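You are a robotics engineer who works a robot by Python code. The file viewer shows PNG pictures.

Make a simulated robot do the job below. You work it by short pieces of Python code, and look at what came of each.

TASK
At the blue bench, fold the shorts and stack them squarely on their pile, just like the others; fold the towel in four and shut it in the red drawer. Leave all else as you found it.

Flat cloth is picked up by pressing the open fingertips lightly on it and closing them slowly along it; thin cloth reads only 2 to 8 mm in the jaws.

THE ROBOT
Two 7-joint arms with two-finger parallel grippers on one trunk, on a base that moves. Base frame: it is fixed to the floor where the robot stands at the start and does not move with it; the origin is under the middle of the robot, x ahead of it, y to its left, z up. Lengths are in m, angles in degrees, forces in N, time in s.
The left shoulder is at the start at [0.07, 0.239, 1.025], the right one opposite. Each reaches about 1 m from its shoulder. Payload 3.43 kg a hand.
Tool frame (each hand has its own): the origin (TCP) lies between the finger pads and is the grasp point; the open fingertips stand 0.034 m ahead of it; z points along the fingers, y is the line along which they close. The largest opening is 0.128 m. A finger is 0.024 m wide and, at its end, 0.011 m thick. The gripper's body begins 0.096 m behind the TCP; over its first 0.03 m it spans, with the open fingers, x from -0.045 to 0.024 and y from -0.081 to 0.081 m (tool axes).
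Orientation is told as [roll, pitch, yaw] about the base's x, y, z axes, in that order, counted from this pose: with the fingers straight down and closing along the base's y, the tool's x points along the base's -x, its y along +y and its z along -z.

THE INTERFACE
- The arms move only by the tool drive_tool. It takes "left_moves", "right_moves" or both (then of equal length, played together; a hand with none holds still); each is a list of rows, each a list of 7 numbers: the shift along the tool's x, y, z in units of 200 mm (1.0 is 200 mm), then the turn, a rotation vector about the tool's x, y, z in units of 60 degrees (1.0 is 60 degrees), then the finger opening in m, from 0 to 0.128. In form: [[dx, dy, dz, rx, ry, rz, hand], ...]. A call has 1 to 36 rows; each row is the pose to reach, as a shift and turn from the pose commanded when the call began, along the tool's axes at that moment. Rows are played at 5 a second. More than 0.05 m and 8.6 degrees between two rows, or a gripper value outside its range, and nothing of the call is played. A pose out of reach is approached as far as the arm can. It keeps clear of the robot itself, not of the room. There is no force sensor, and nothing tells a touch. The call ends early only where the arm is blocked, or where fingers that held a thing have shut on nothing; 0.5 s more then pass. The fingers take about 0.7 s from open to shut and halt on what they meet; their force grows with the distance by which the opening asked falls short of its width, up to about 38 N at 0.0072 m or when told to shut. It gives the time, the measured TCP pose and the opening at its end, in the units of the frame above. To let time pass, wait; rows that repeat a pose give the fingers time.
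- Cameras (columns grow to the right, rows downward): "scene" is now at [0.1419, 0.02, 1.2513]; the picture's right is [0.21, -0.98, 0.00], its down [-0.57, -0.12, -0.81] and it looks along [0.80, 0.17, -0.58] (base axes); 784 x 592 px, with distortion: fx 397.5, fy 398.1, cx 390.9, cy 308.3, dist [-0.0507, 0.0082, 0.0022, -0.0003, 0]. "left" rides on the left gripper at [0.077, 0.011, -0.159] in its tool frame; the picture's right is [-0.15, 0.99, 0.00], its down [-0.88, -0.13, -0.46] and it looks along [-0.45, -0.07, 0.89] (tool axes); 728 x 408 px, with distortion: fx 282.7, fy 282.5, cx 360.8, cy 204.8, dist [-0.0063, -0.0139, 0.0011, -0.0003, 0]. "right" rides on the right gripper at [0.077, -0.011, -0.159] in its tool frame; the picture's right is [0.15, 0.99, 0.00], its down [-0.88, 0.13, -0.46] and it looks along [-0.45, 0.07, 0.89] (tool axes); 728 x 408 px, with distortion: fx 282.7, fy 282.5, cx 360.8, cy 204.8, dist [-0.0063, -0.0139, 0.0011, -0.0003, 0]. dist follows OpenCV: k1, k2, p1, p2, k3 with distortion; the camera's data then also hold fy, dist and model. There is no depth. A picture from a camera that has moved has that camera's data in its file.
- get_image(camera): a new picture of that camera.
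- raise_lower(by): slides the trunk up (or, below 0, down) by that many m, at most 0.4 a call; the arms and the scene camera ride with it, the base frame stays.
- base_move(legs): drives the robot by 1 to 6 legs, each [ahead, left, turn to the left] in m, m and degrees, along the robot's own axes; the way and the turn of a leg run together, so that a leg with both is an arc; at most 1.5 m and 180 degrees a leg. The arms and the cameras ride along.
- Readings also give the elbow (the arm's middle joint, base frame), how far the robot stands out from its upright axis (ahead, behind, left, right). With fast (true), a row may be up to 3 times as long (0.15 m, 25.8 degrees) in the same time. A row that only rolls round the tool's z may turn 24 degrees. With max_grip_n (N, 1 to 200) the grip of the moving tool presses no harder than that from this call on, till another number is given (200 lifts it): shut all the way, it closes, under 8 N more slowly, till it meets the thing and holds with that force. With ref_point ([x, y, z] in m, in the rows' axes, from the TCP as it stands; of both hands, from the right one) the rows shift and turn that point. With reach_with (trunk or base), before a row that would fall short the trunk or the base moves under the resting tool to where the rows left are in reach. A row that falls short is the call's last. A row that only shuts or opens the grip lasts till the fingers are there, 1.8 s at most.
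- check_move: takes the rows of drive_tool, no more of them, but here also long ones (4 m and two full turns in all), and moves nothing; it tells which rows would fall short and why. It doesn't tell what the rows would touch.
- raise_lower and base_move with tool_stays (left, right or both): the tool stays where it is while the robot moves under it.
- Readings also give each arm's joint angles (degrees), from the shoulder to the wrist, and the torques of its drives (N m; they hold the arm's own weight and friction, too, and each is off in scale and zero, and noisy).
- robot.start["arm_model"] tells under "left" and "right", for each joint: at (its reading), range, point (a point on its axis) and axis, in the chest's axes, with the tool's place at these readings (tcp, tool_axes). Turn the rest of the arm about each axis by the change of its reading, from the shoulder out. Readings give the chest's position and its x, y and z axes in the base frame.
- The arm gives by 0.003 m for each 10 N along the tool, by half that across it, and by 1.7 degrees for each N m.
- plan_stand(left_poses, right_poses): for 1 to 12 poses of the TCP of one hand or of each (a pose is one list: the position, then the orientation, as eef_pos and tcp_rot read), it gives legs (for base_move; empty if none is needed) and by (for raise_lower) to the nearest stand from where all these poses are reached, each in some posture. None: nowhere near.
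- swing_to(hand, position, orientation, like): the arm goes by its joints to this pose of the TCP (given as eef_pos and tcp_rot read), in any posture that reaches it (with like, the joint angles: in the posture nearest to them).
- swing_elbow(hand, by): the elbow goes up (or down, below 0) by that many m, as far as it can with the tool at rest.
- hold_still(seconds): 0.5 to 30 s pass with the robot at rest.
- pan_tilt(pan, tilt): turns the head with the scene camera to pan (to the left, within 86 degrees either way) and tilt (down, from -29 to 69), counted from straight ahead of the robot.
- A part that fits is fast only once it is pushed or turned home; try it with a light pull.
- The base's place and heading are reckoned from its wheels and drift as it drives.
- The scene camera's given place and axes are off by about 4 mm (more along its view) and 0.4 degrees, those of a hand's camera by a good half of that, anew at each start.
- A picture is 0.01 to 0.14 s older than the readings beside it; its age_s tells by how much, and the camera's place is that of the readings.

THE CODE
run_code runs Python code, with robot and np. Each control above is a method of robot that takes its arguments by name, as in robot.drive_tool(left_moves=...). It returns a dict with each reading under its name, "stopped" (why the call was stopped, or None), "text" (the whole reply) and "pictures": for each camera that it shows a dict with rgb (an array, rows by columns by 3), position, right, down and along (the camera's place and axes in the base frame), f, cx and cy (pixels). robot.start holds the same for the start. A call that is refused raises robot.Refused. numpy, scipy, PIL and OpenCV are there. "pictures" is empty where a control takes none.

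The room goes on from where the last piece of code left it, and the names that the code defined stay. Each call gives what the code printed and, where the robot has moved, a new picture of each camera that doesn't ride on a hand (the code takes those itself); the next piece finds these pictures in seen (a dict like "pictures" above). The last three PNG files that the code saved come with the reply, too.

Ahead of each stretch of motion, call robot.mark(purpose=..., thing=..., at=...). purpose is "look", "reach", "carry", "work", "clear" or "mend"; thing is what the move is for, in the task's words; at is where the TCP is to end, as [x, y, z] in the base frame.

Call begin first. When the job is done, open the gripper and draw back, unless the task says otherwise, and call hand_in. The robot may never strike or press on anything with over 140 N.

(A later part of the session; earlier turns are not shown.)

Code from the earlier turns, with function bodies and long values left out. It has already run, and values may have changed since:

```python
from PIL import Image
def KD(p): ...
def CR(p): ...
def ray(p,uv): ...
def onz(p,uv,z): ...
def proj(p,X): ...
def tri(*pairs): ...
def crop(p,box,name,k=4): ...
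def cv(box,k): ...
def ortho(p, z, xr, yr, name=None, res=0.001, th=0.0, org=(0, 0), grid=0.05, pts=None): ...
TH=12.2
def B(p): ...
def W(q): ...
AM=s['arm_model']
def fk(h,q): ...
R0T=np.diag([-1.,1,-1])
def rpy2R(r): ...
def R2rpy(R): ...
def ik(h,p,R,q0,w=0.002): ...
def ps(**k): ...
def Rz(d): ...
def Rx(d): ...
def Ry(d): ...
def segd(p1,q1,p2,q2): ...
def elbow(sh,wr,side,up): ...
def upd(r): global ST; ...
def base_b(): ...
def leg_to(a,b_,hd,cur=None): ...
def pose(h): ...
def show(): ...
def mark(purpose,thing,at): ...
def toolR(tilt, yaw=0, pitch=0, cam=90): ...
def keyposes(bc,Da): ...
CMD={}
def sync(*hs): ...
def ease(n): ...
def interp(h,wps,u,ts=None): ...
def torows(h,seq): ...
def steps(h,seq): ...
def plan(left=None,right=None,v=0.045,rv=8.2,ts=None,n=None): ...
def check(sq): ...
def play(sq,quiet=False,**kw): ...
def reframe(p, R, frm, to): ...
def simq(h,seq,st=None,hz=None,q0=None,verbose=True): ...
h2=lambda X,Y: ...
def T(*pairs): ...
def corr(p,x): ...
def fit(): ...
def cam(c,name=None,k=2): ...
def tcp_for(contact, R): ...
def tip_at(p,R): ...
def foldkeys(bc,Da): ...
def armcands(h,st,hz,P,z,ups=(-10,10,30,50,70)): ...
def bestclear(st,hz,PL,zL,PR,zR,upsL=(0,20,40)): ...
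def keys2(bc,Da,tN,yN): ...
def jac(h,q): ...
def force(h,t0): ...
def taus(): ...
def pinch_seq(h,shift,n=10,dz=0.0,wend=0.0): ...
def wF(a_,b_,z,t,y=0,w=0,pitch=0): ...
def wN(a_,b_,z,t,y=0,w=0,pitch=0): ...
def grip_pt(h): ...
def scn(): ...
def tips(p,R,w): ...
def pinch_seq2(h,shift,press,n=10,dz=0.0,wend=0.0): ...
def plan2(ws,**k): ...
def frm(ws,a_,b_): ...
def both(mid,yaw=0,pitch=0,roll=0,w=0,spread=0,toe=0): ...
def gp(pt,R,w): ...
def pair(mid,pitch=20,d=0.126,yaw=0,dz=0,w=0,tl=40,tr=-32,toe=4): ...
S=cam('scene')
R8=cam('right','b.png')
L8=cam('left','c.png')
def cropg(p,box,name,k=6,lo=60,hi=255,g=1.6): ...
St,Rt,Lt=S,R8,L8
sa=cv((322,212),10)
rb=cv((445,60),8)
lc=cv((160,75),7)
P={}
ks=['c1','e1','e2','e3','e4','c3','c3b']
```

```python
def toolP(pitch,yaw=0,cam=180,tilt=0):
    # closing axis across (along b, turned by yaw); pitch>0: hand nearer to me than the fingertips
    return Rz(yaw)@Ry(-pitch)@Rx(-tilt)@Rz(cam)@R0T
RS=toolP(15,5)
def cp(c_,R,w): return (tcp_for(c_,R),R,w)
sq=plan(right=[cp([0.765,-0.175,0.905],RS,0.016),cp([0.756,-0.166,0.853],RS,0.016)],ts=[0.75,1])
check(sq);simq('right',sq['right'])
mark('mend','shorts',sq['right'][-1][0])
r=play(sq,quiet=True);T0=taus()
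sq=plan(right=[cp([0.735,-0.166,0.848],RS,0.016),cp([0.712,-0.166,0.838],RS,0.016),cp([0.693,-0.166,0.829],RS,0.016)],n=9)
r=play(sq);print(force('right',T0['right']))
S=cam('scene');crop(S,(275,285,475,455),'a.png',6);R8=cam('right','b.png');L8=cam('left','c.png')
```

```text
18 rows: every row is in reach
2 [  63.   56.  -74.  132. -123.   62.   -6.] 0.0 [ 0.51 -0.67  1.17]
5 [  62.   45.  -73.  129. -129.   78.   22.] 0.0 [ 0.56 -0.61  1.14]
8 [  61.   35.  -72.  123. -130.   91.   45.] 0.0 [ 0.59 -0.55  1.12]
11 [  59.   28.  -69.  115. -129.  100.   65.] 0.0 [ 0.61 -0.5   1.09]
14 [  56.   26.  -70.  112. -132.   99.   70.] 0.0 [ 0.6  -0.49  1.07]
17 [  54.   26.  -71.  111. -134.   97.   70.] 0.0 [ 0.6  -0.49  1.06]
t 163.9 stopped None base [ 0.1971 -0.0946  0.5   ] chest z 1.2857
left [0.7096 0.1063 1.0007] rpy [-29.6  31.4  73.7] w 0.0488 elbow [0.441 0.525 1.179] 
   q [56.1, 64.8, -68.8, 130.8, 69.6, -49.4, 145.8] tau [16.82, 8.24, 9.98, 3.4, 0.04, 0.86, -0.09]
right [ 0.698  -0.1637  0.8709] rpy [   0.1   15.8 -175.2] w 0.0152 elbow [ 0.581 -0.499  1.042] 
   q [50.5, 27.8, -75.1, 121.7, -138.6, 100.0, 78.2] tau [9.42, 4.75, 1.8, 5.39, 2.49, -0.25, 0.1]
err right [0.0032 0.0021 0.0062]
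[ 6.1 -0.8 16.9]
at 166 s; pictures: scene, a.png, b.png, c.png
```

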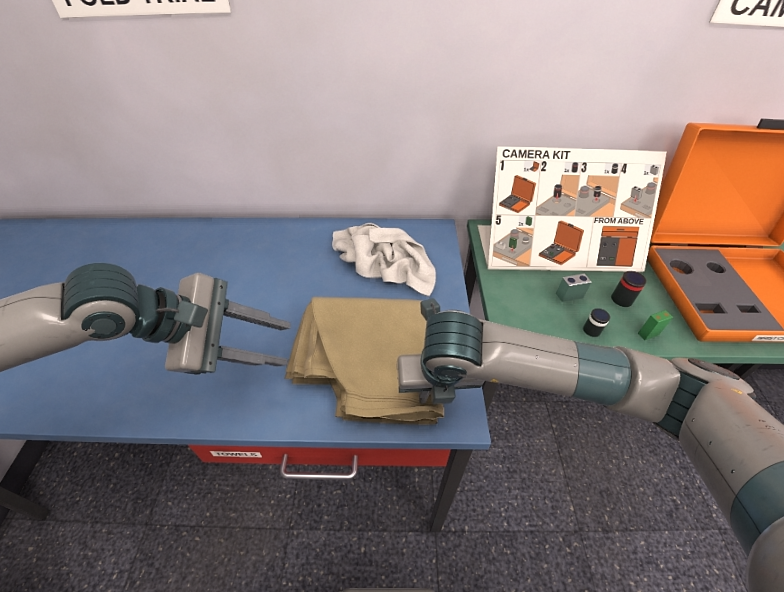

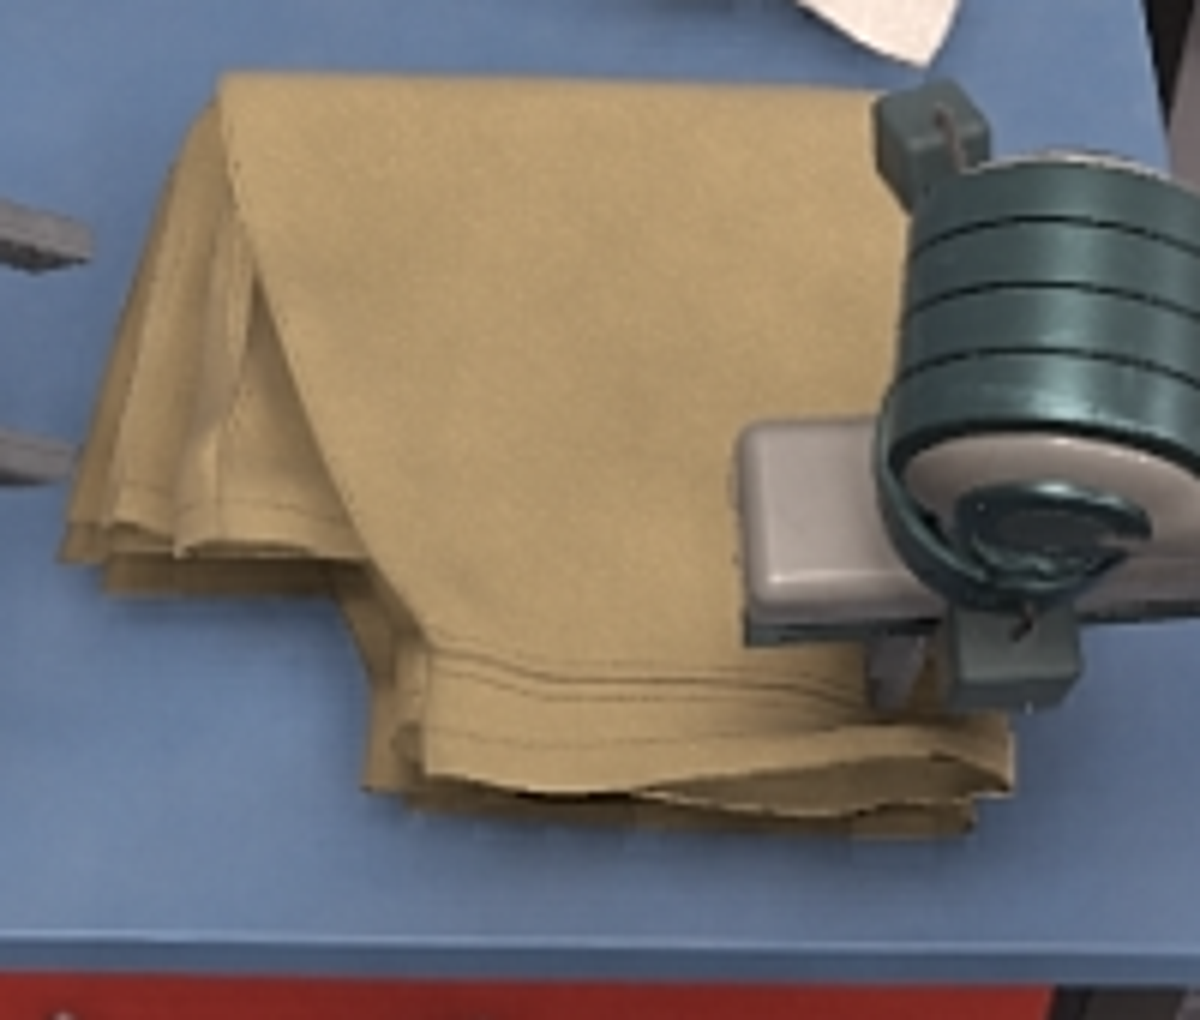

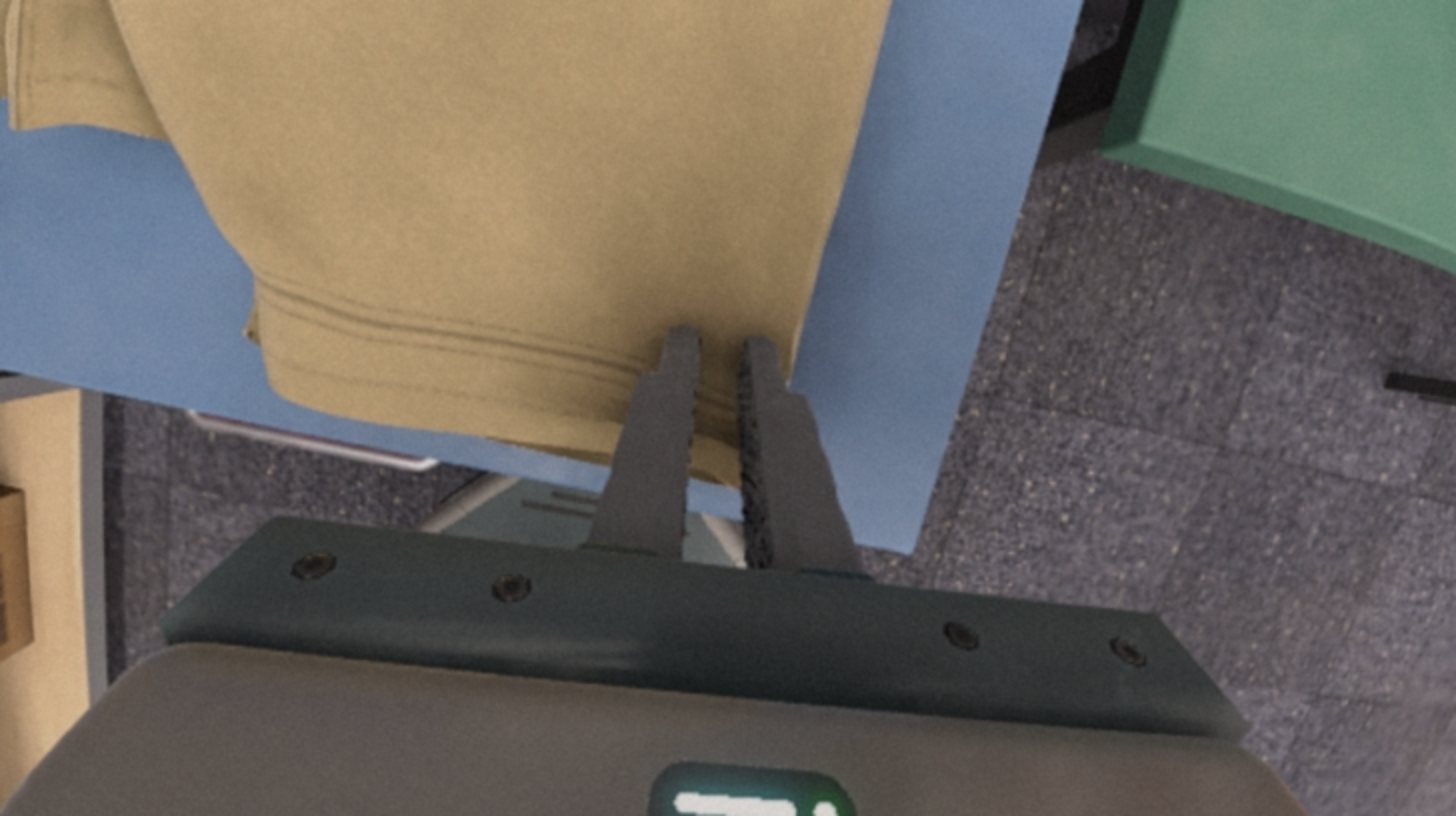

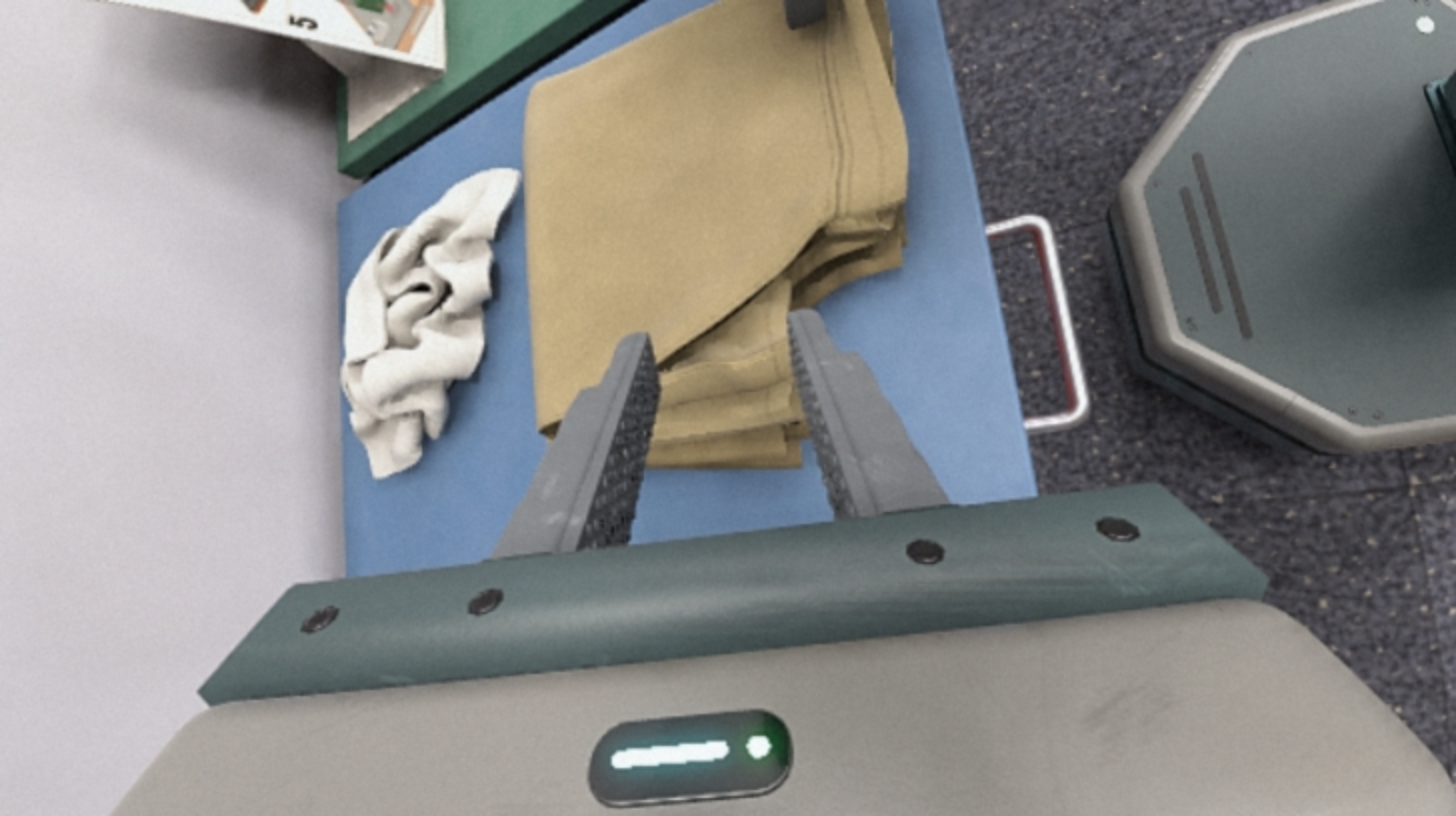

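```python
sq=plan(right=[cp([0.697,-0.166,0.833],RS,0.016),cp([0.722,-0.168,0.8335],RS,0.016)],n=7,ts=[0.25,1])
mark('mend','shorts',sq['right'][-1][0])
r=play(sq);print(force('right',T0['right']))
sq=plan(right=[cp([0.724,-0.168,0.875],RS,0.02),cp([0.80,-0.185,0.935],toolP(20,10),0.04)],v=0.035)
mark('reach','towel',[1.03,-0.17,0.84])
r=play(sq,quiet=True)
S=cam('scene');crop(S,(275,285,475,455),'a.png',6);R8=cam('right','b.png');L8=cam('left','c.png')
```

```text
t 167.3 stopped None base [ 0.1969 -0.0945  0.5   ] chest z 1.2856
left [0.7093 0.1063 1.0014] rpy [-29.7  31.4  73.6] w 0.0488 elbow [0.441 0.525 1.179] 
   q [56.1, 64.7, -68.8, 130.7, 69.8, -49.5, 145.7] tau [15.8, 8.9, 9.7, 3.45, -0.02, 0.88, -0.01]
right [ 0.7211 -0.1656  0.873 ] rpy [   0.    14.7 -174.9] w 0.0154 elbow [ 0.587 -0.498  1.05 ] 
   q [52.0, 27.7, -73.8, 117.6, -135.9, 98.2, 74.8] tau [17.94, 6.16, 7.27, 3.57, -0.51, -0.65, 0.08]
err right [-0.0027  0.0022  0.0038]
[-4.6 -0.2 10.1]
at 169 s; pictures: scene, a.png, b.png, c.png
```

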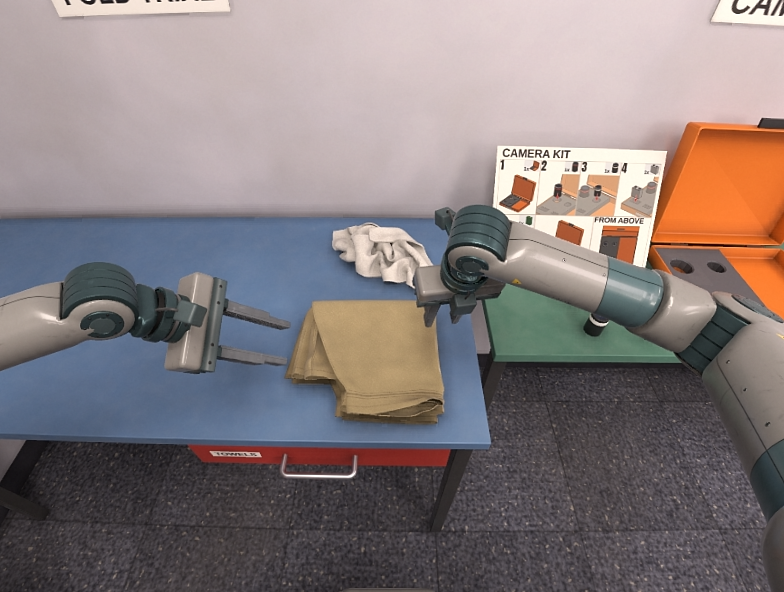

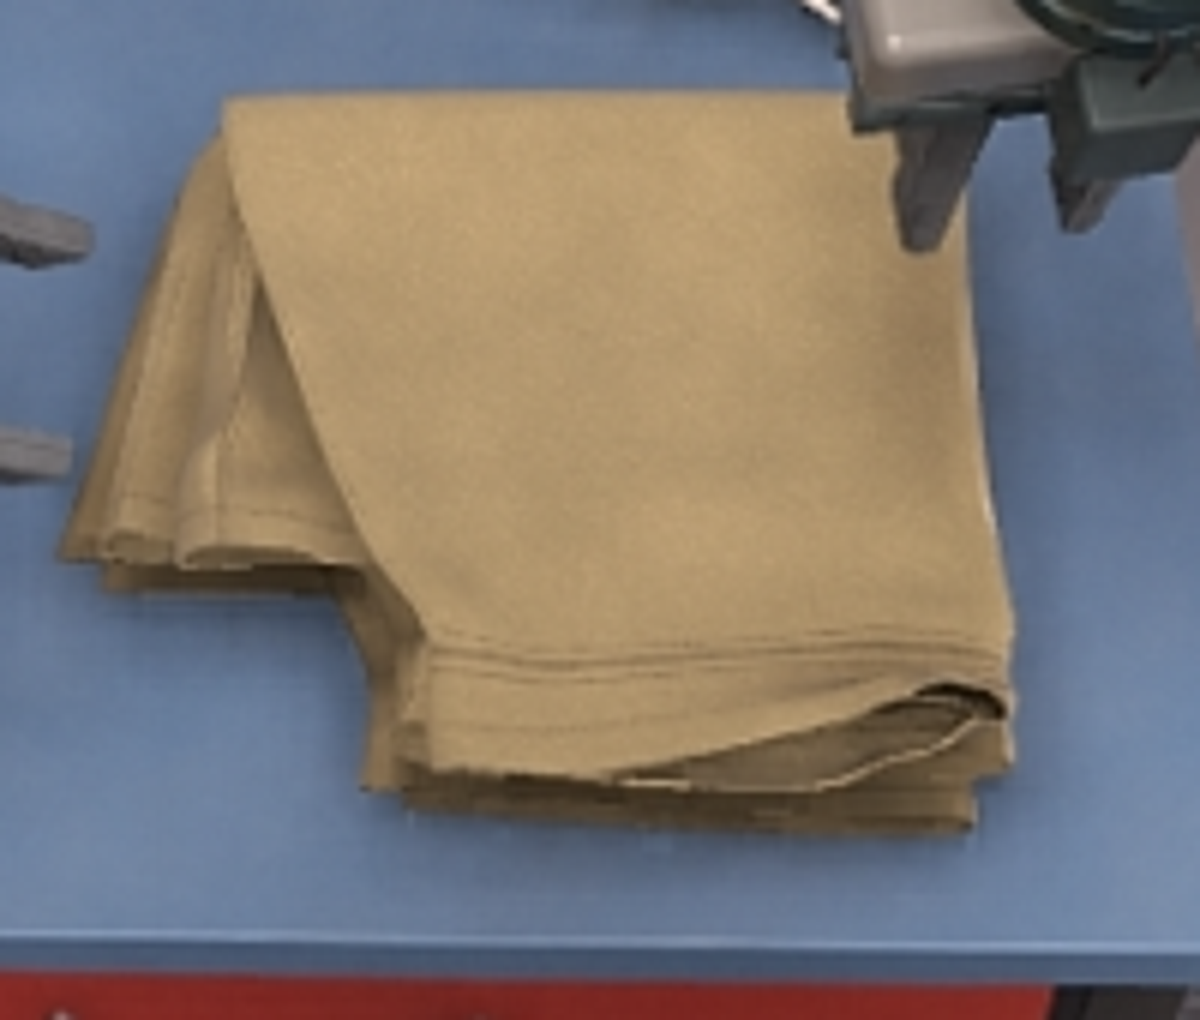

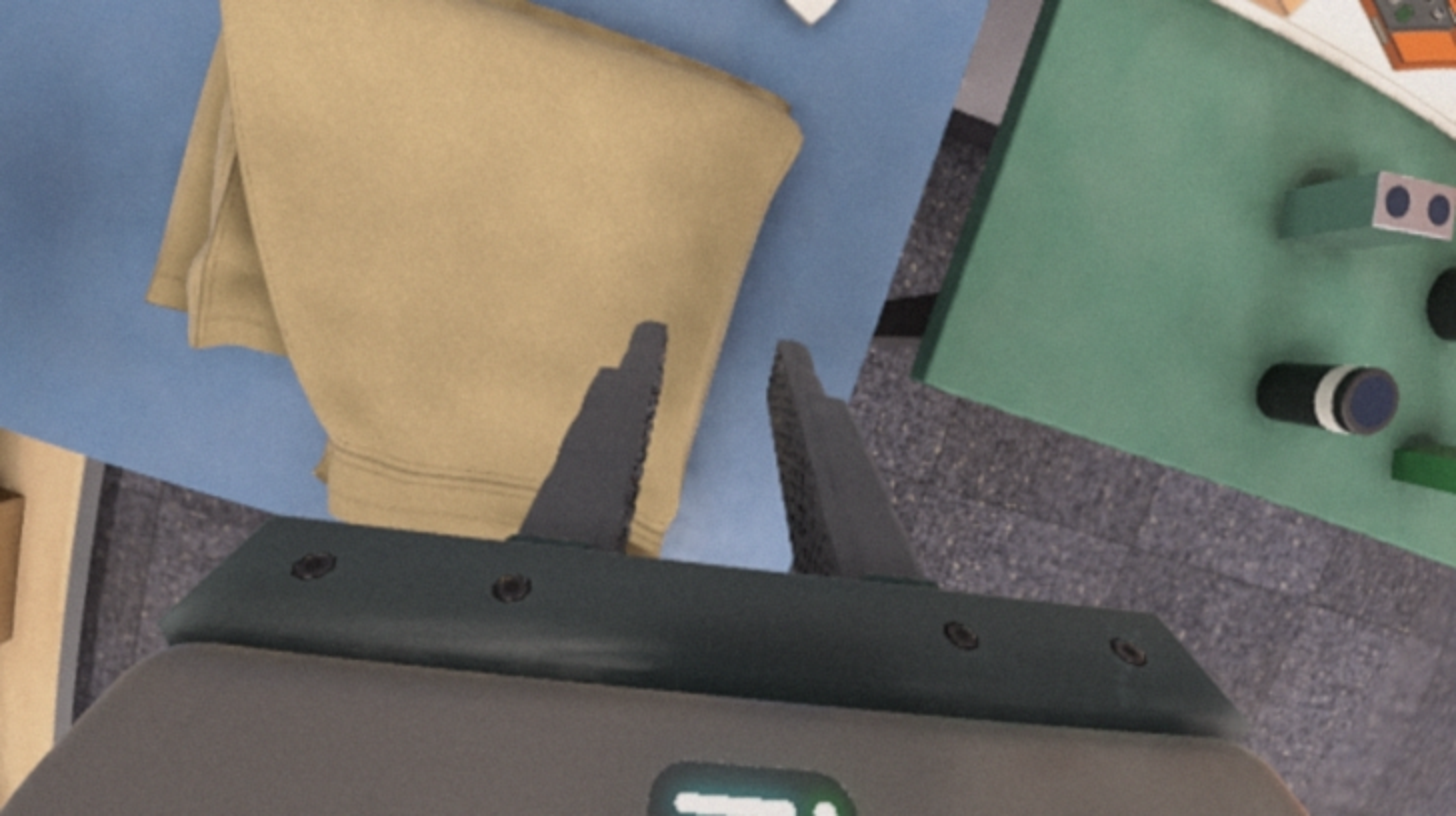

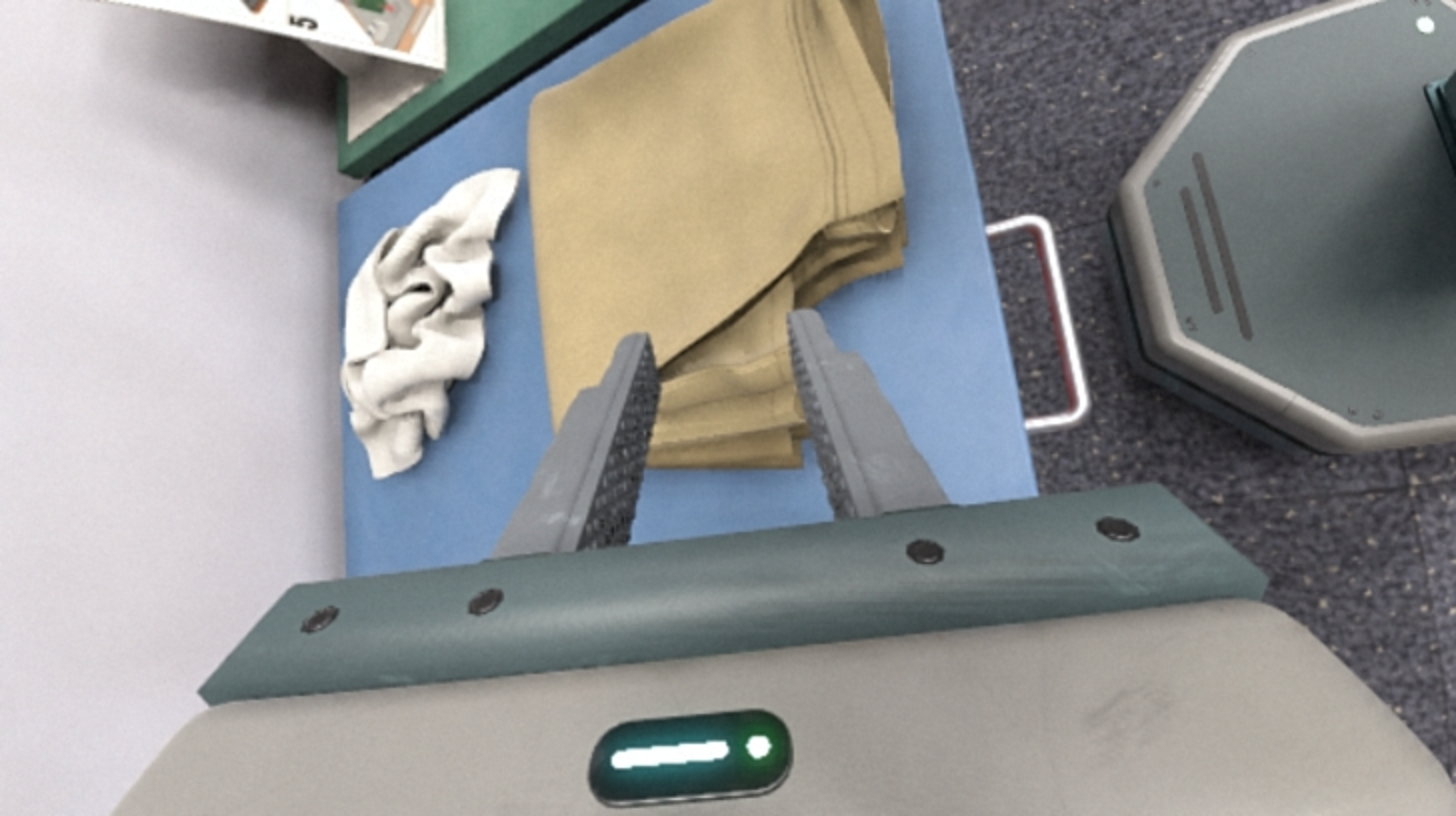

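```python
ps=cam('scene','s.png'); pr=cam('right','r.png'); pl=cam('left','l.png')
show()
```

```text
t 169.2 stopped None base [ 0.1969 -0.0945  0.5   ] chest z 1.2844
left [0.7098 0.1062 1.0012] rpy [-29.7  31.4  73.7] w 0.0488 elbow [0.441 0.525 1.178] 
   q [56.2, 64.8, -68.7, 130.9, 69.8, -49.6, 145.9] tau [15.93, 9.1, 9.68, 3.32, -0.03, 0.88, -0.04]
right [ 0.799  -0.1836  0.971 ] rpy [   0.1   19.6 -169.8] w 0.0384 elbow [ 0.622 -0.514  1.122] 
   q [63.4, 30.0, -69.9, 114.6, -127.5, 96.7, 65.2] tau [23.3, 4.7, 10.13, 4.67, -0.14, -0.63, 0.02]
at 169 s; pictures: s.png, r.png, l.png
```

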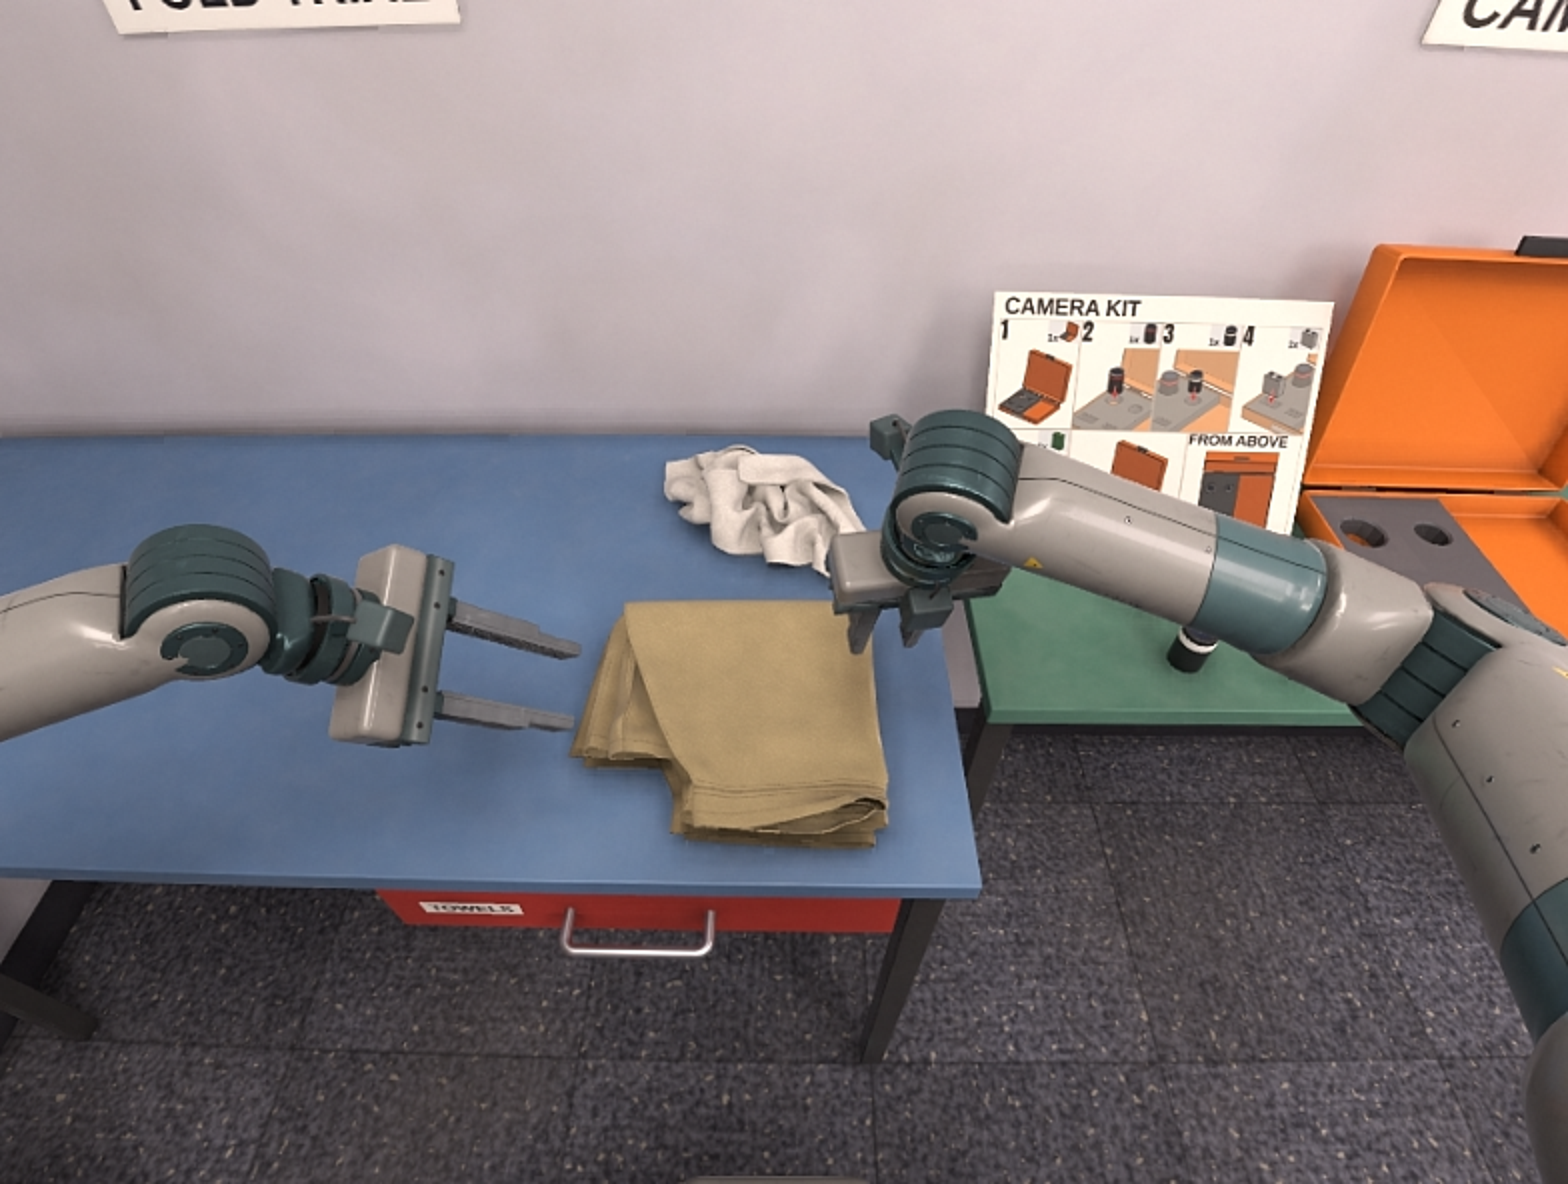

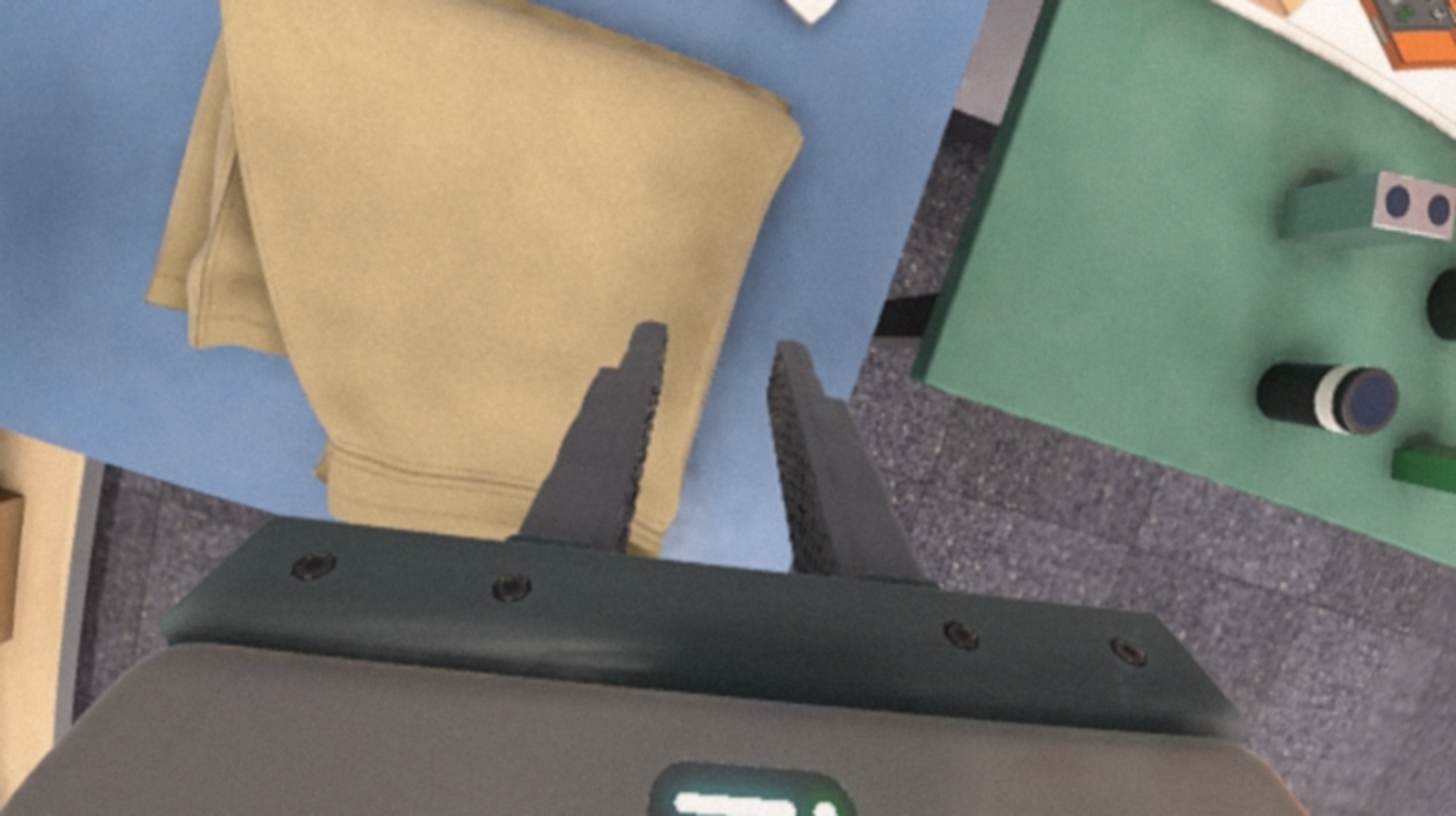

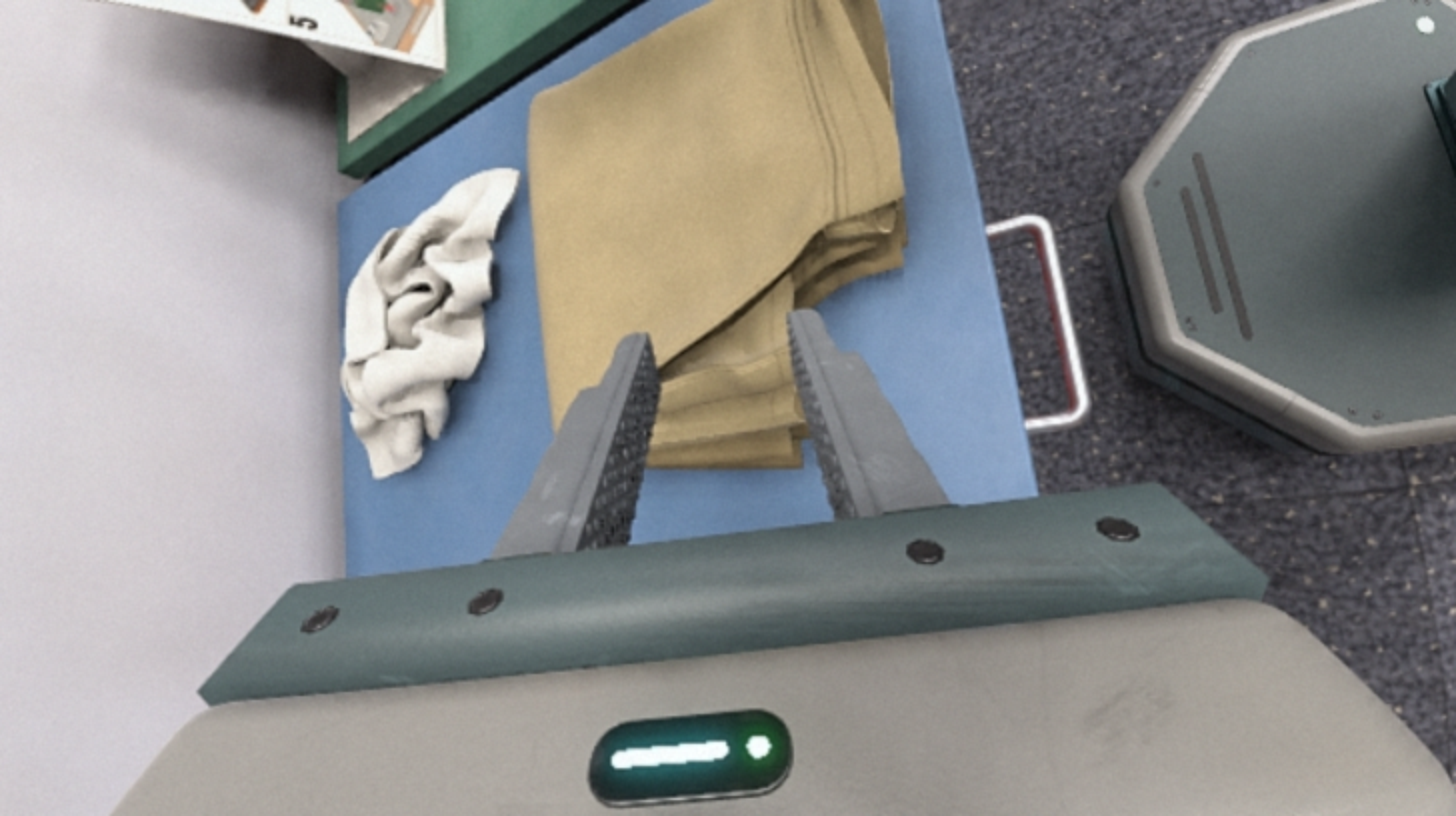

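```python
R=toolP(24,21)
c1=np.array([1.0027,-0.1822,0.8035]);bis=Rz(21)@np.array([1,0,0.])
tg=c1+0.033*bis
sq=plan(right=[cp([tg[0]-0.015,tg[1]-0.005,0.885],R,0.05)])
check(sq)
simq('right',sq['right'])
CM0=dict(CMD)
o=simq('right',[cp([tg[0],tg[1],0.80],R,0.05)],q0=simq('right',sq['right'],verbose=False)[-1][0])
```

```text
7 rows: every row is in reach
2 [  65.   26.  -71.   96. -128.   85.   50.] 0.0 [ 0.63 -0.49  1.13]
5 [  68.   18.  -70.   68. -125.   72.   27.] 0.0 [ 0.66 -0.43  1.14]
6 [  68.   16.  -70.   63. -124.   70.   24.] 0.0 [ 0.66 -0.42  1.14]
0 [  64.   10.  -71.   48. -125.   60.   17.] 0.0 [ 0.65 -0.38  1.11]
at 169 s; pictures: scene
```

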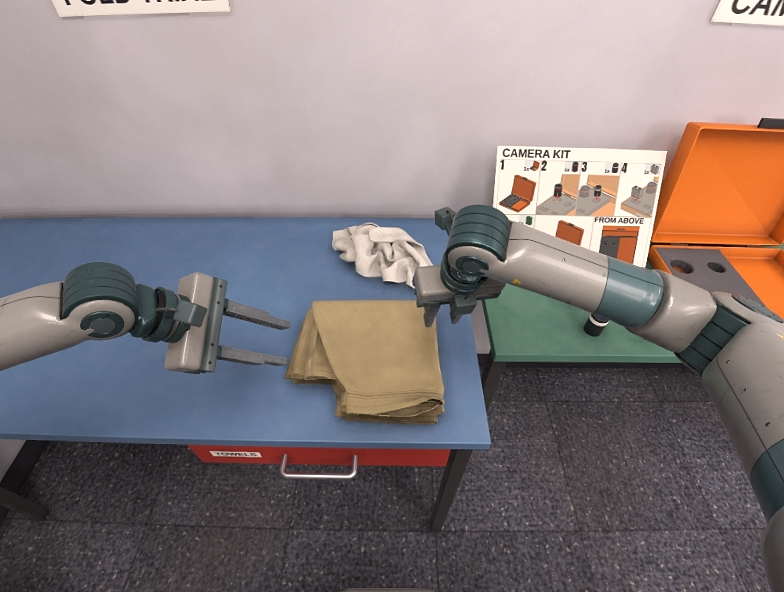

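```python
mark('reach','towel',tcp_for([tg[0],tg[1],0.80],R))
play(sq)
pr=cam('right','r.png'); ps=cam('scene'); pl=cam('left')
ortho(pr,0.803,(0.94,1.30),(-0.28,0.12),'o.png',th=TH,res=0.0004)
```

```text
t 171.1 stopped None base [ 0.1969 -0.0945  0.5   ] chest z 1.2844
left [0.7097 0.1063 1.0011] rpy [-29.7  31.4  73.7] w 0.0488 elbow [0.44  0.525 1.178] 
   q [56.2, 64.9, -68.7, 131.1, 69.7, -49.6, 146.0] tau [15.91, 8.31, 8.93, 3.78, 0.05, 0.96, -0.12]
right [ 1.0151 -0.1753  0.921 ] rpy [   0.1   23.7 -159. ] w 0.0492 elbow [ 0.662 -0.426  1.138] 
   q [67.9, 17.6, -69.9, 66.0, -124.6, 71.0, 25.3] tau [28.84, 3.31, 8.61, 5.66, 0.03, -0.87, 0.14]
err right [0.0001 0.0015 0.0005]
at 171 s; pictures: scene, r.png, o.png
```

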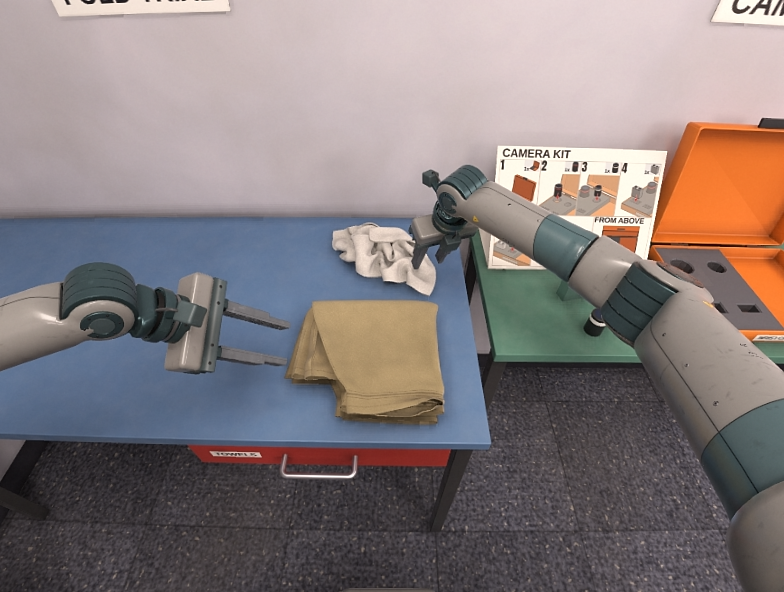

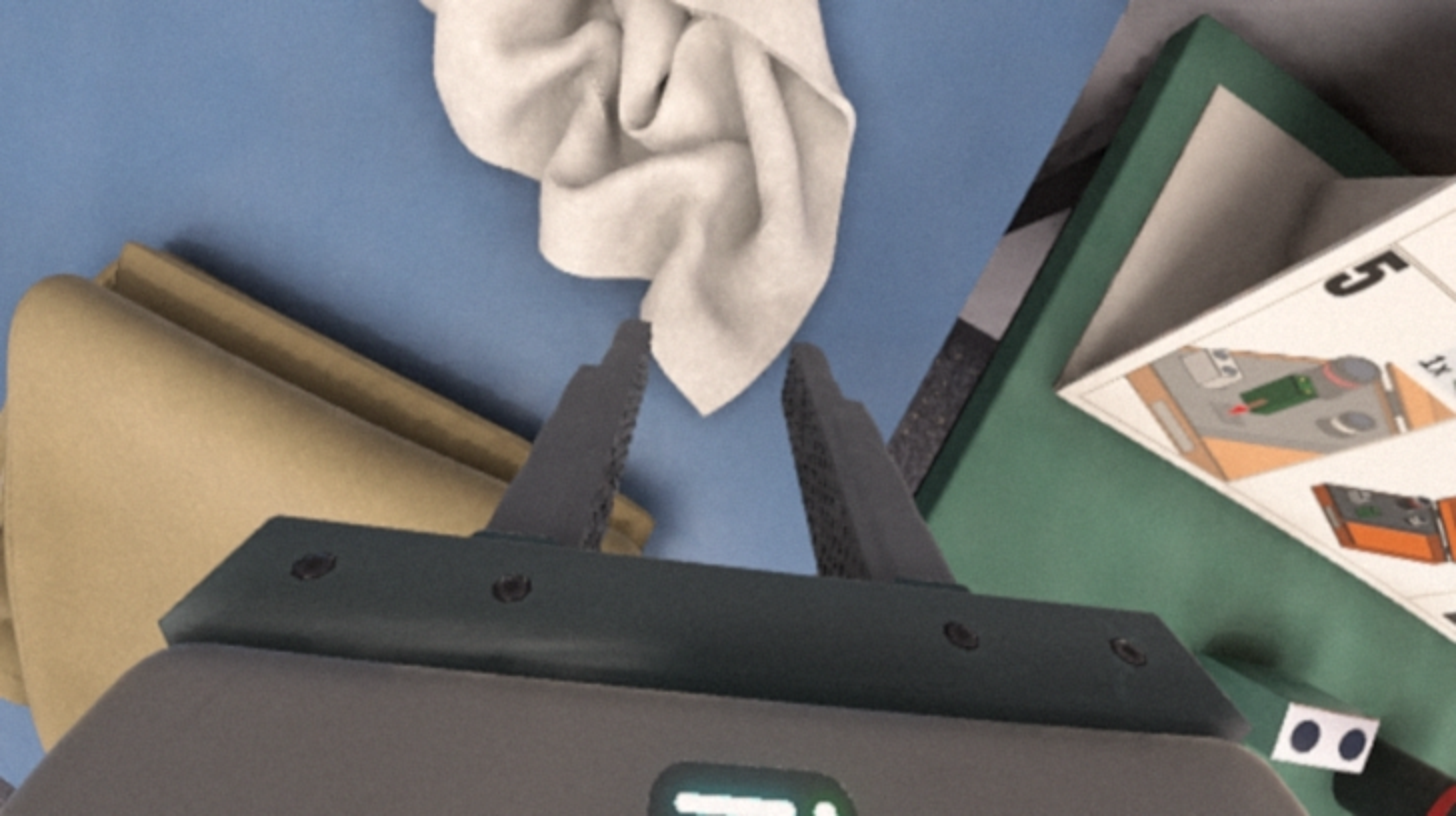

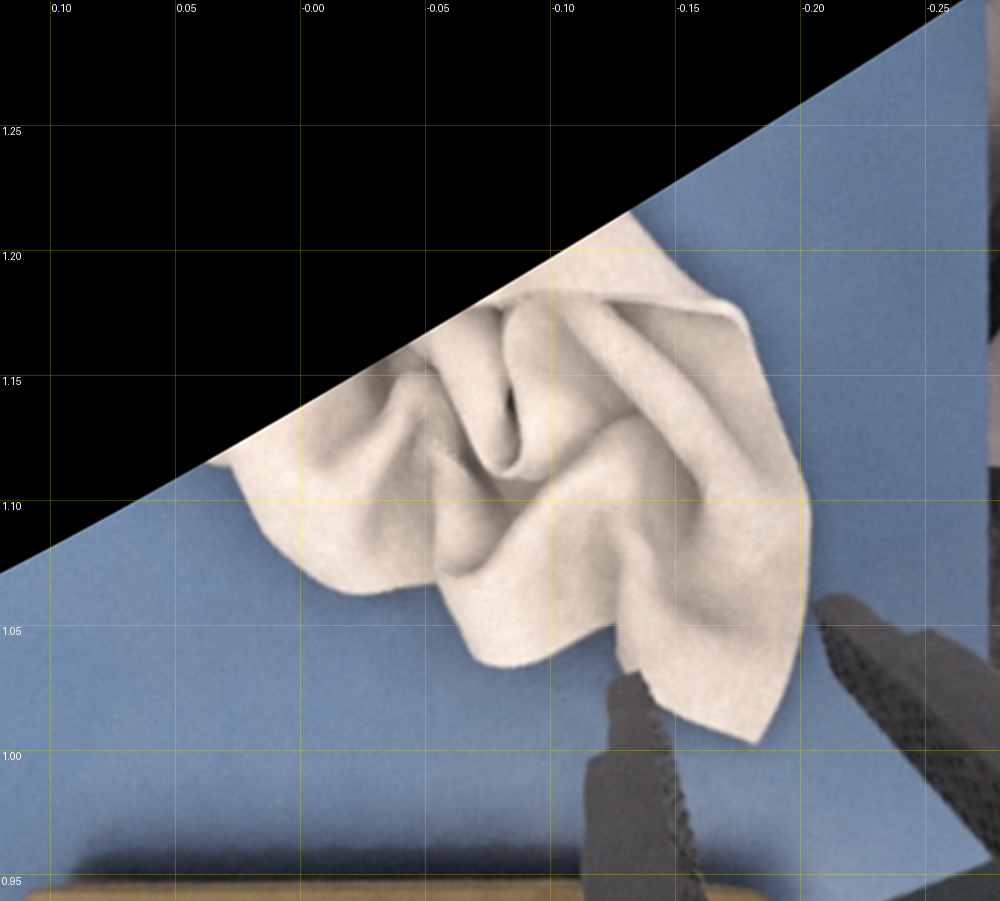

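```python
crop(ps,(320,210,450,305),'a.png',10)
crop(pl,(160,75,280,250),'b.png',7)
```

```text
at 171 s; pictures: a.png, b.png
```

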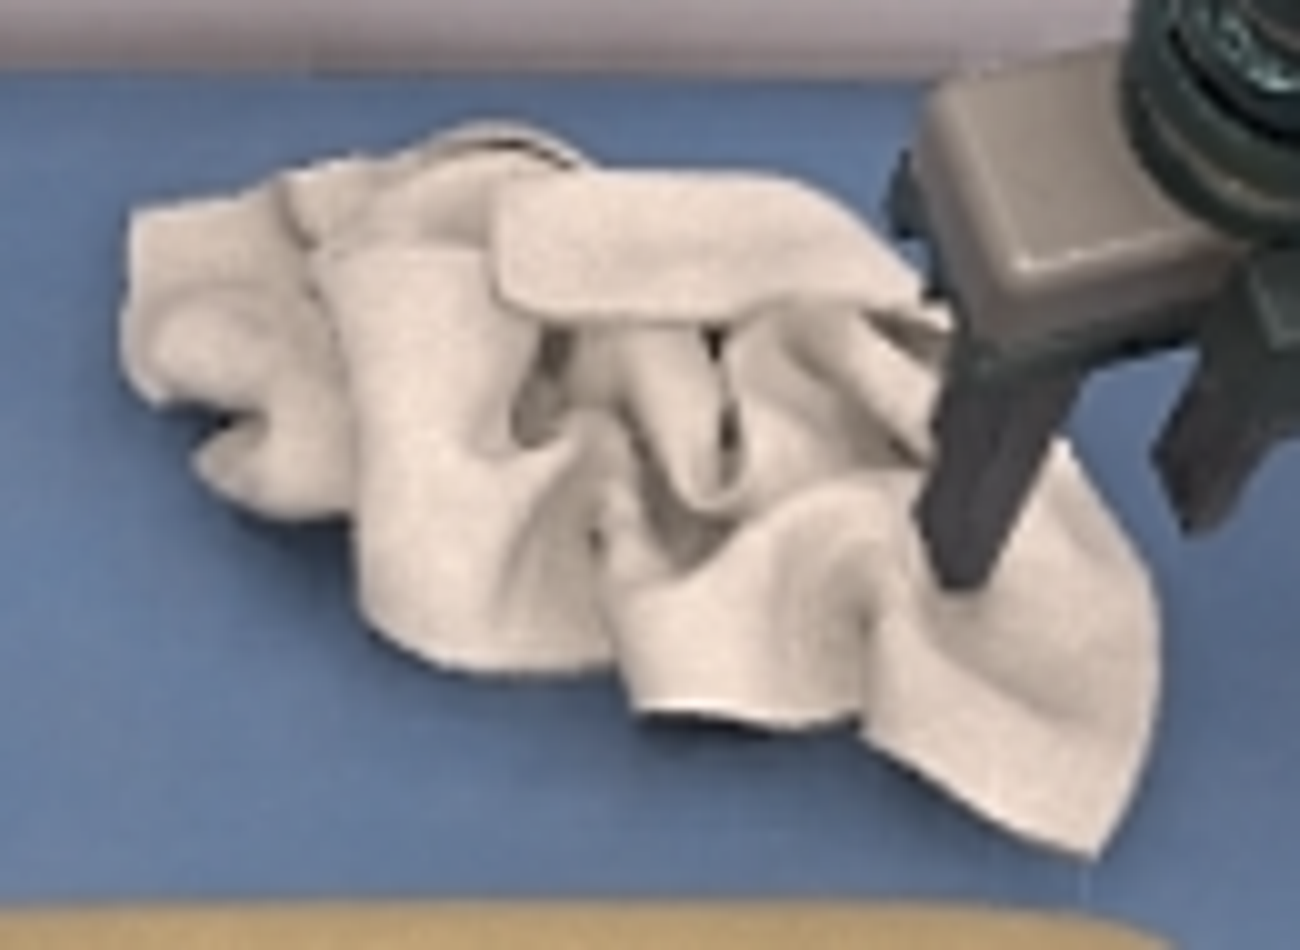

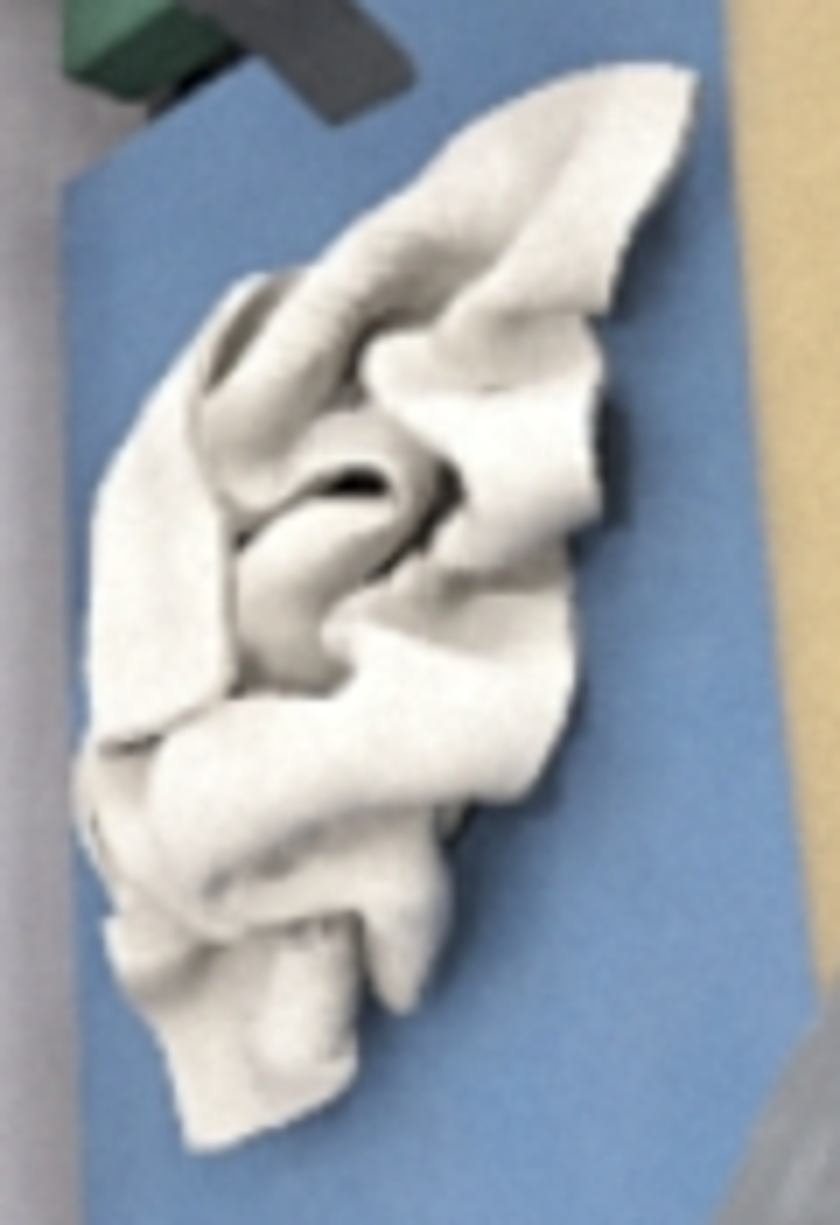

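```python
st=np.array([0.38,-0.02,0.5])
print(AM['left']['range'])
d=st[:2]-base_b()[:2]
p0,R0,w0=CMD['left'];p0=p0+[d[0],d[1],0]
Rl=toolP(18,-132)
tl=np.array([1.228,0.056,0.80])
sv=dict(CMD);CMD['left']=[p0,R0,w0]
sq=plan(left=[cp(tl+[-0.02,0,0.10],Rl,0.045),cp(tl,Rl,0.045)],ts=[0.8,1]);CMD.update(sv)
o=simq('left',sq['left'],st=st)
o2=simq('right',[cp([tg[0],tg[1],0.80],R,0.05)],st=st)
```

```text
[[-66.0, 170.0], [-23.0, 147.0], [-147.0, 147.0], [2.0, 144.0], [-164.0, 164.0], [-115.0, 115.0], [-172.0, 172.0]]
2 [ 62.  54. -70. 116.  80. -56. 134.] 0.0 [0.69 0.55 1.17]
5 [ 70.  36. -72.  87.  90. -69. 113.] 0.0 [0.79 0.45 1.17]
8 [ 76.  16. -75.  50.  94. -81.  88.] 0.0 [0.85 0.31 1.2 ]
11 [ 80.  -3. -77.  10.  92. -86.  62.] 0.0355 [0.87 0.17 1.22]
14 [ 76.  -4. -79.  10.  91. -79.  59.] 0.0714 [0.86 0.16 1.19]
16 [ 73.  -3. -79.  10.  91. -76.  59.] 0.0803 [0.85 0.16 1.17]
0 [  52.   36.  -72.  100. -136.   71.   41.] 0.0 [ 0.75 -0.48  1.07]
at 171 s; pictures: none, as the robot has not moved
```

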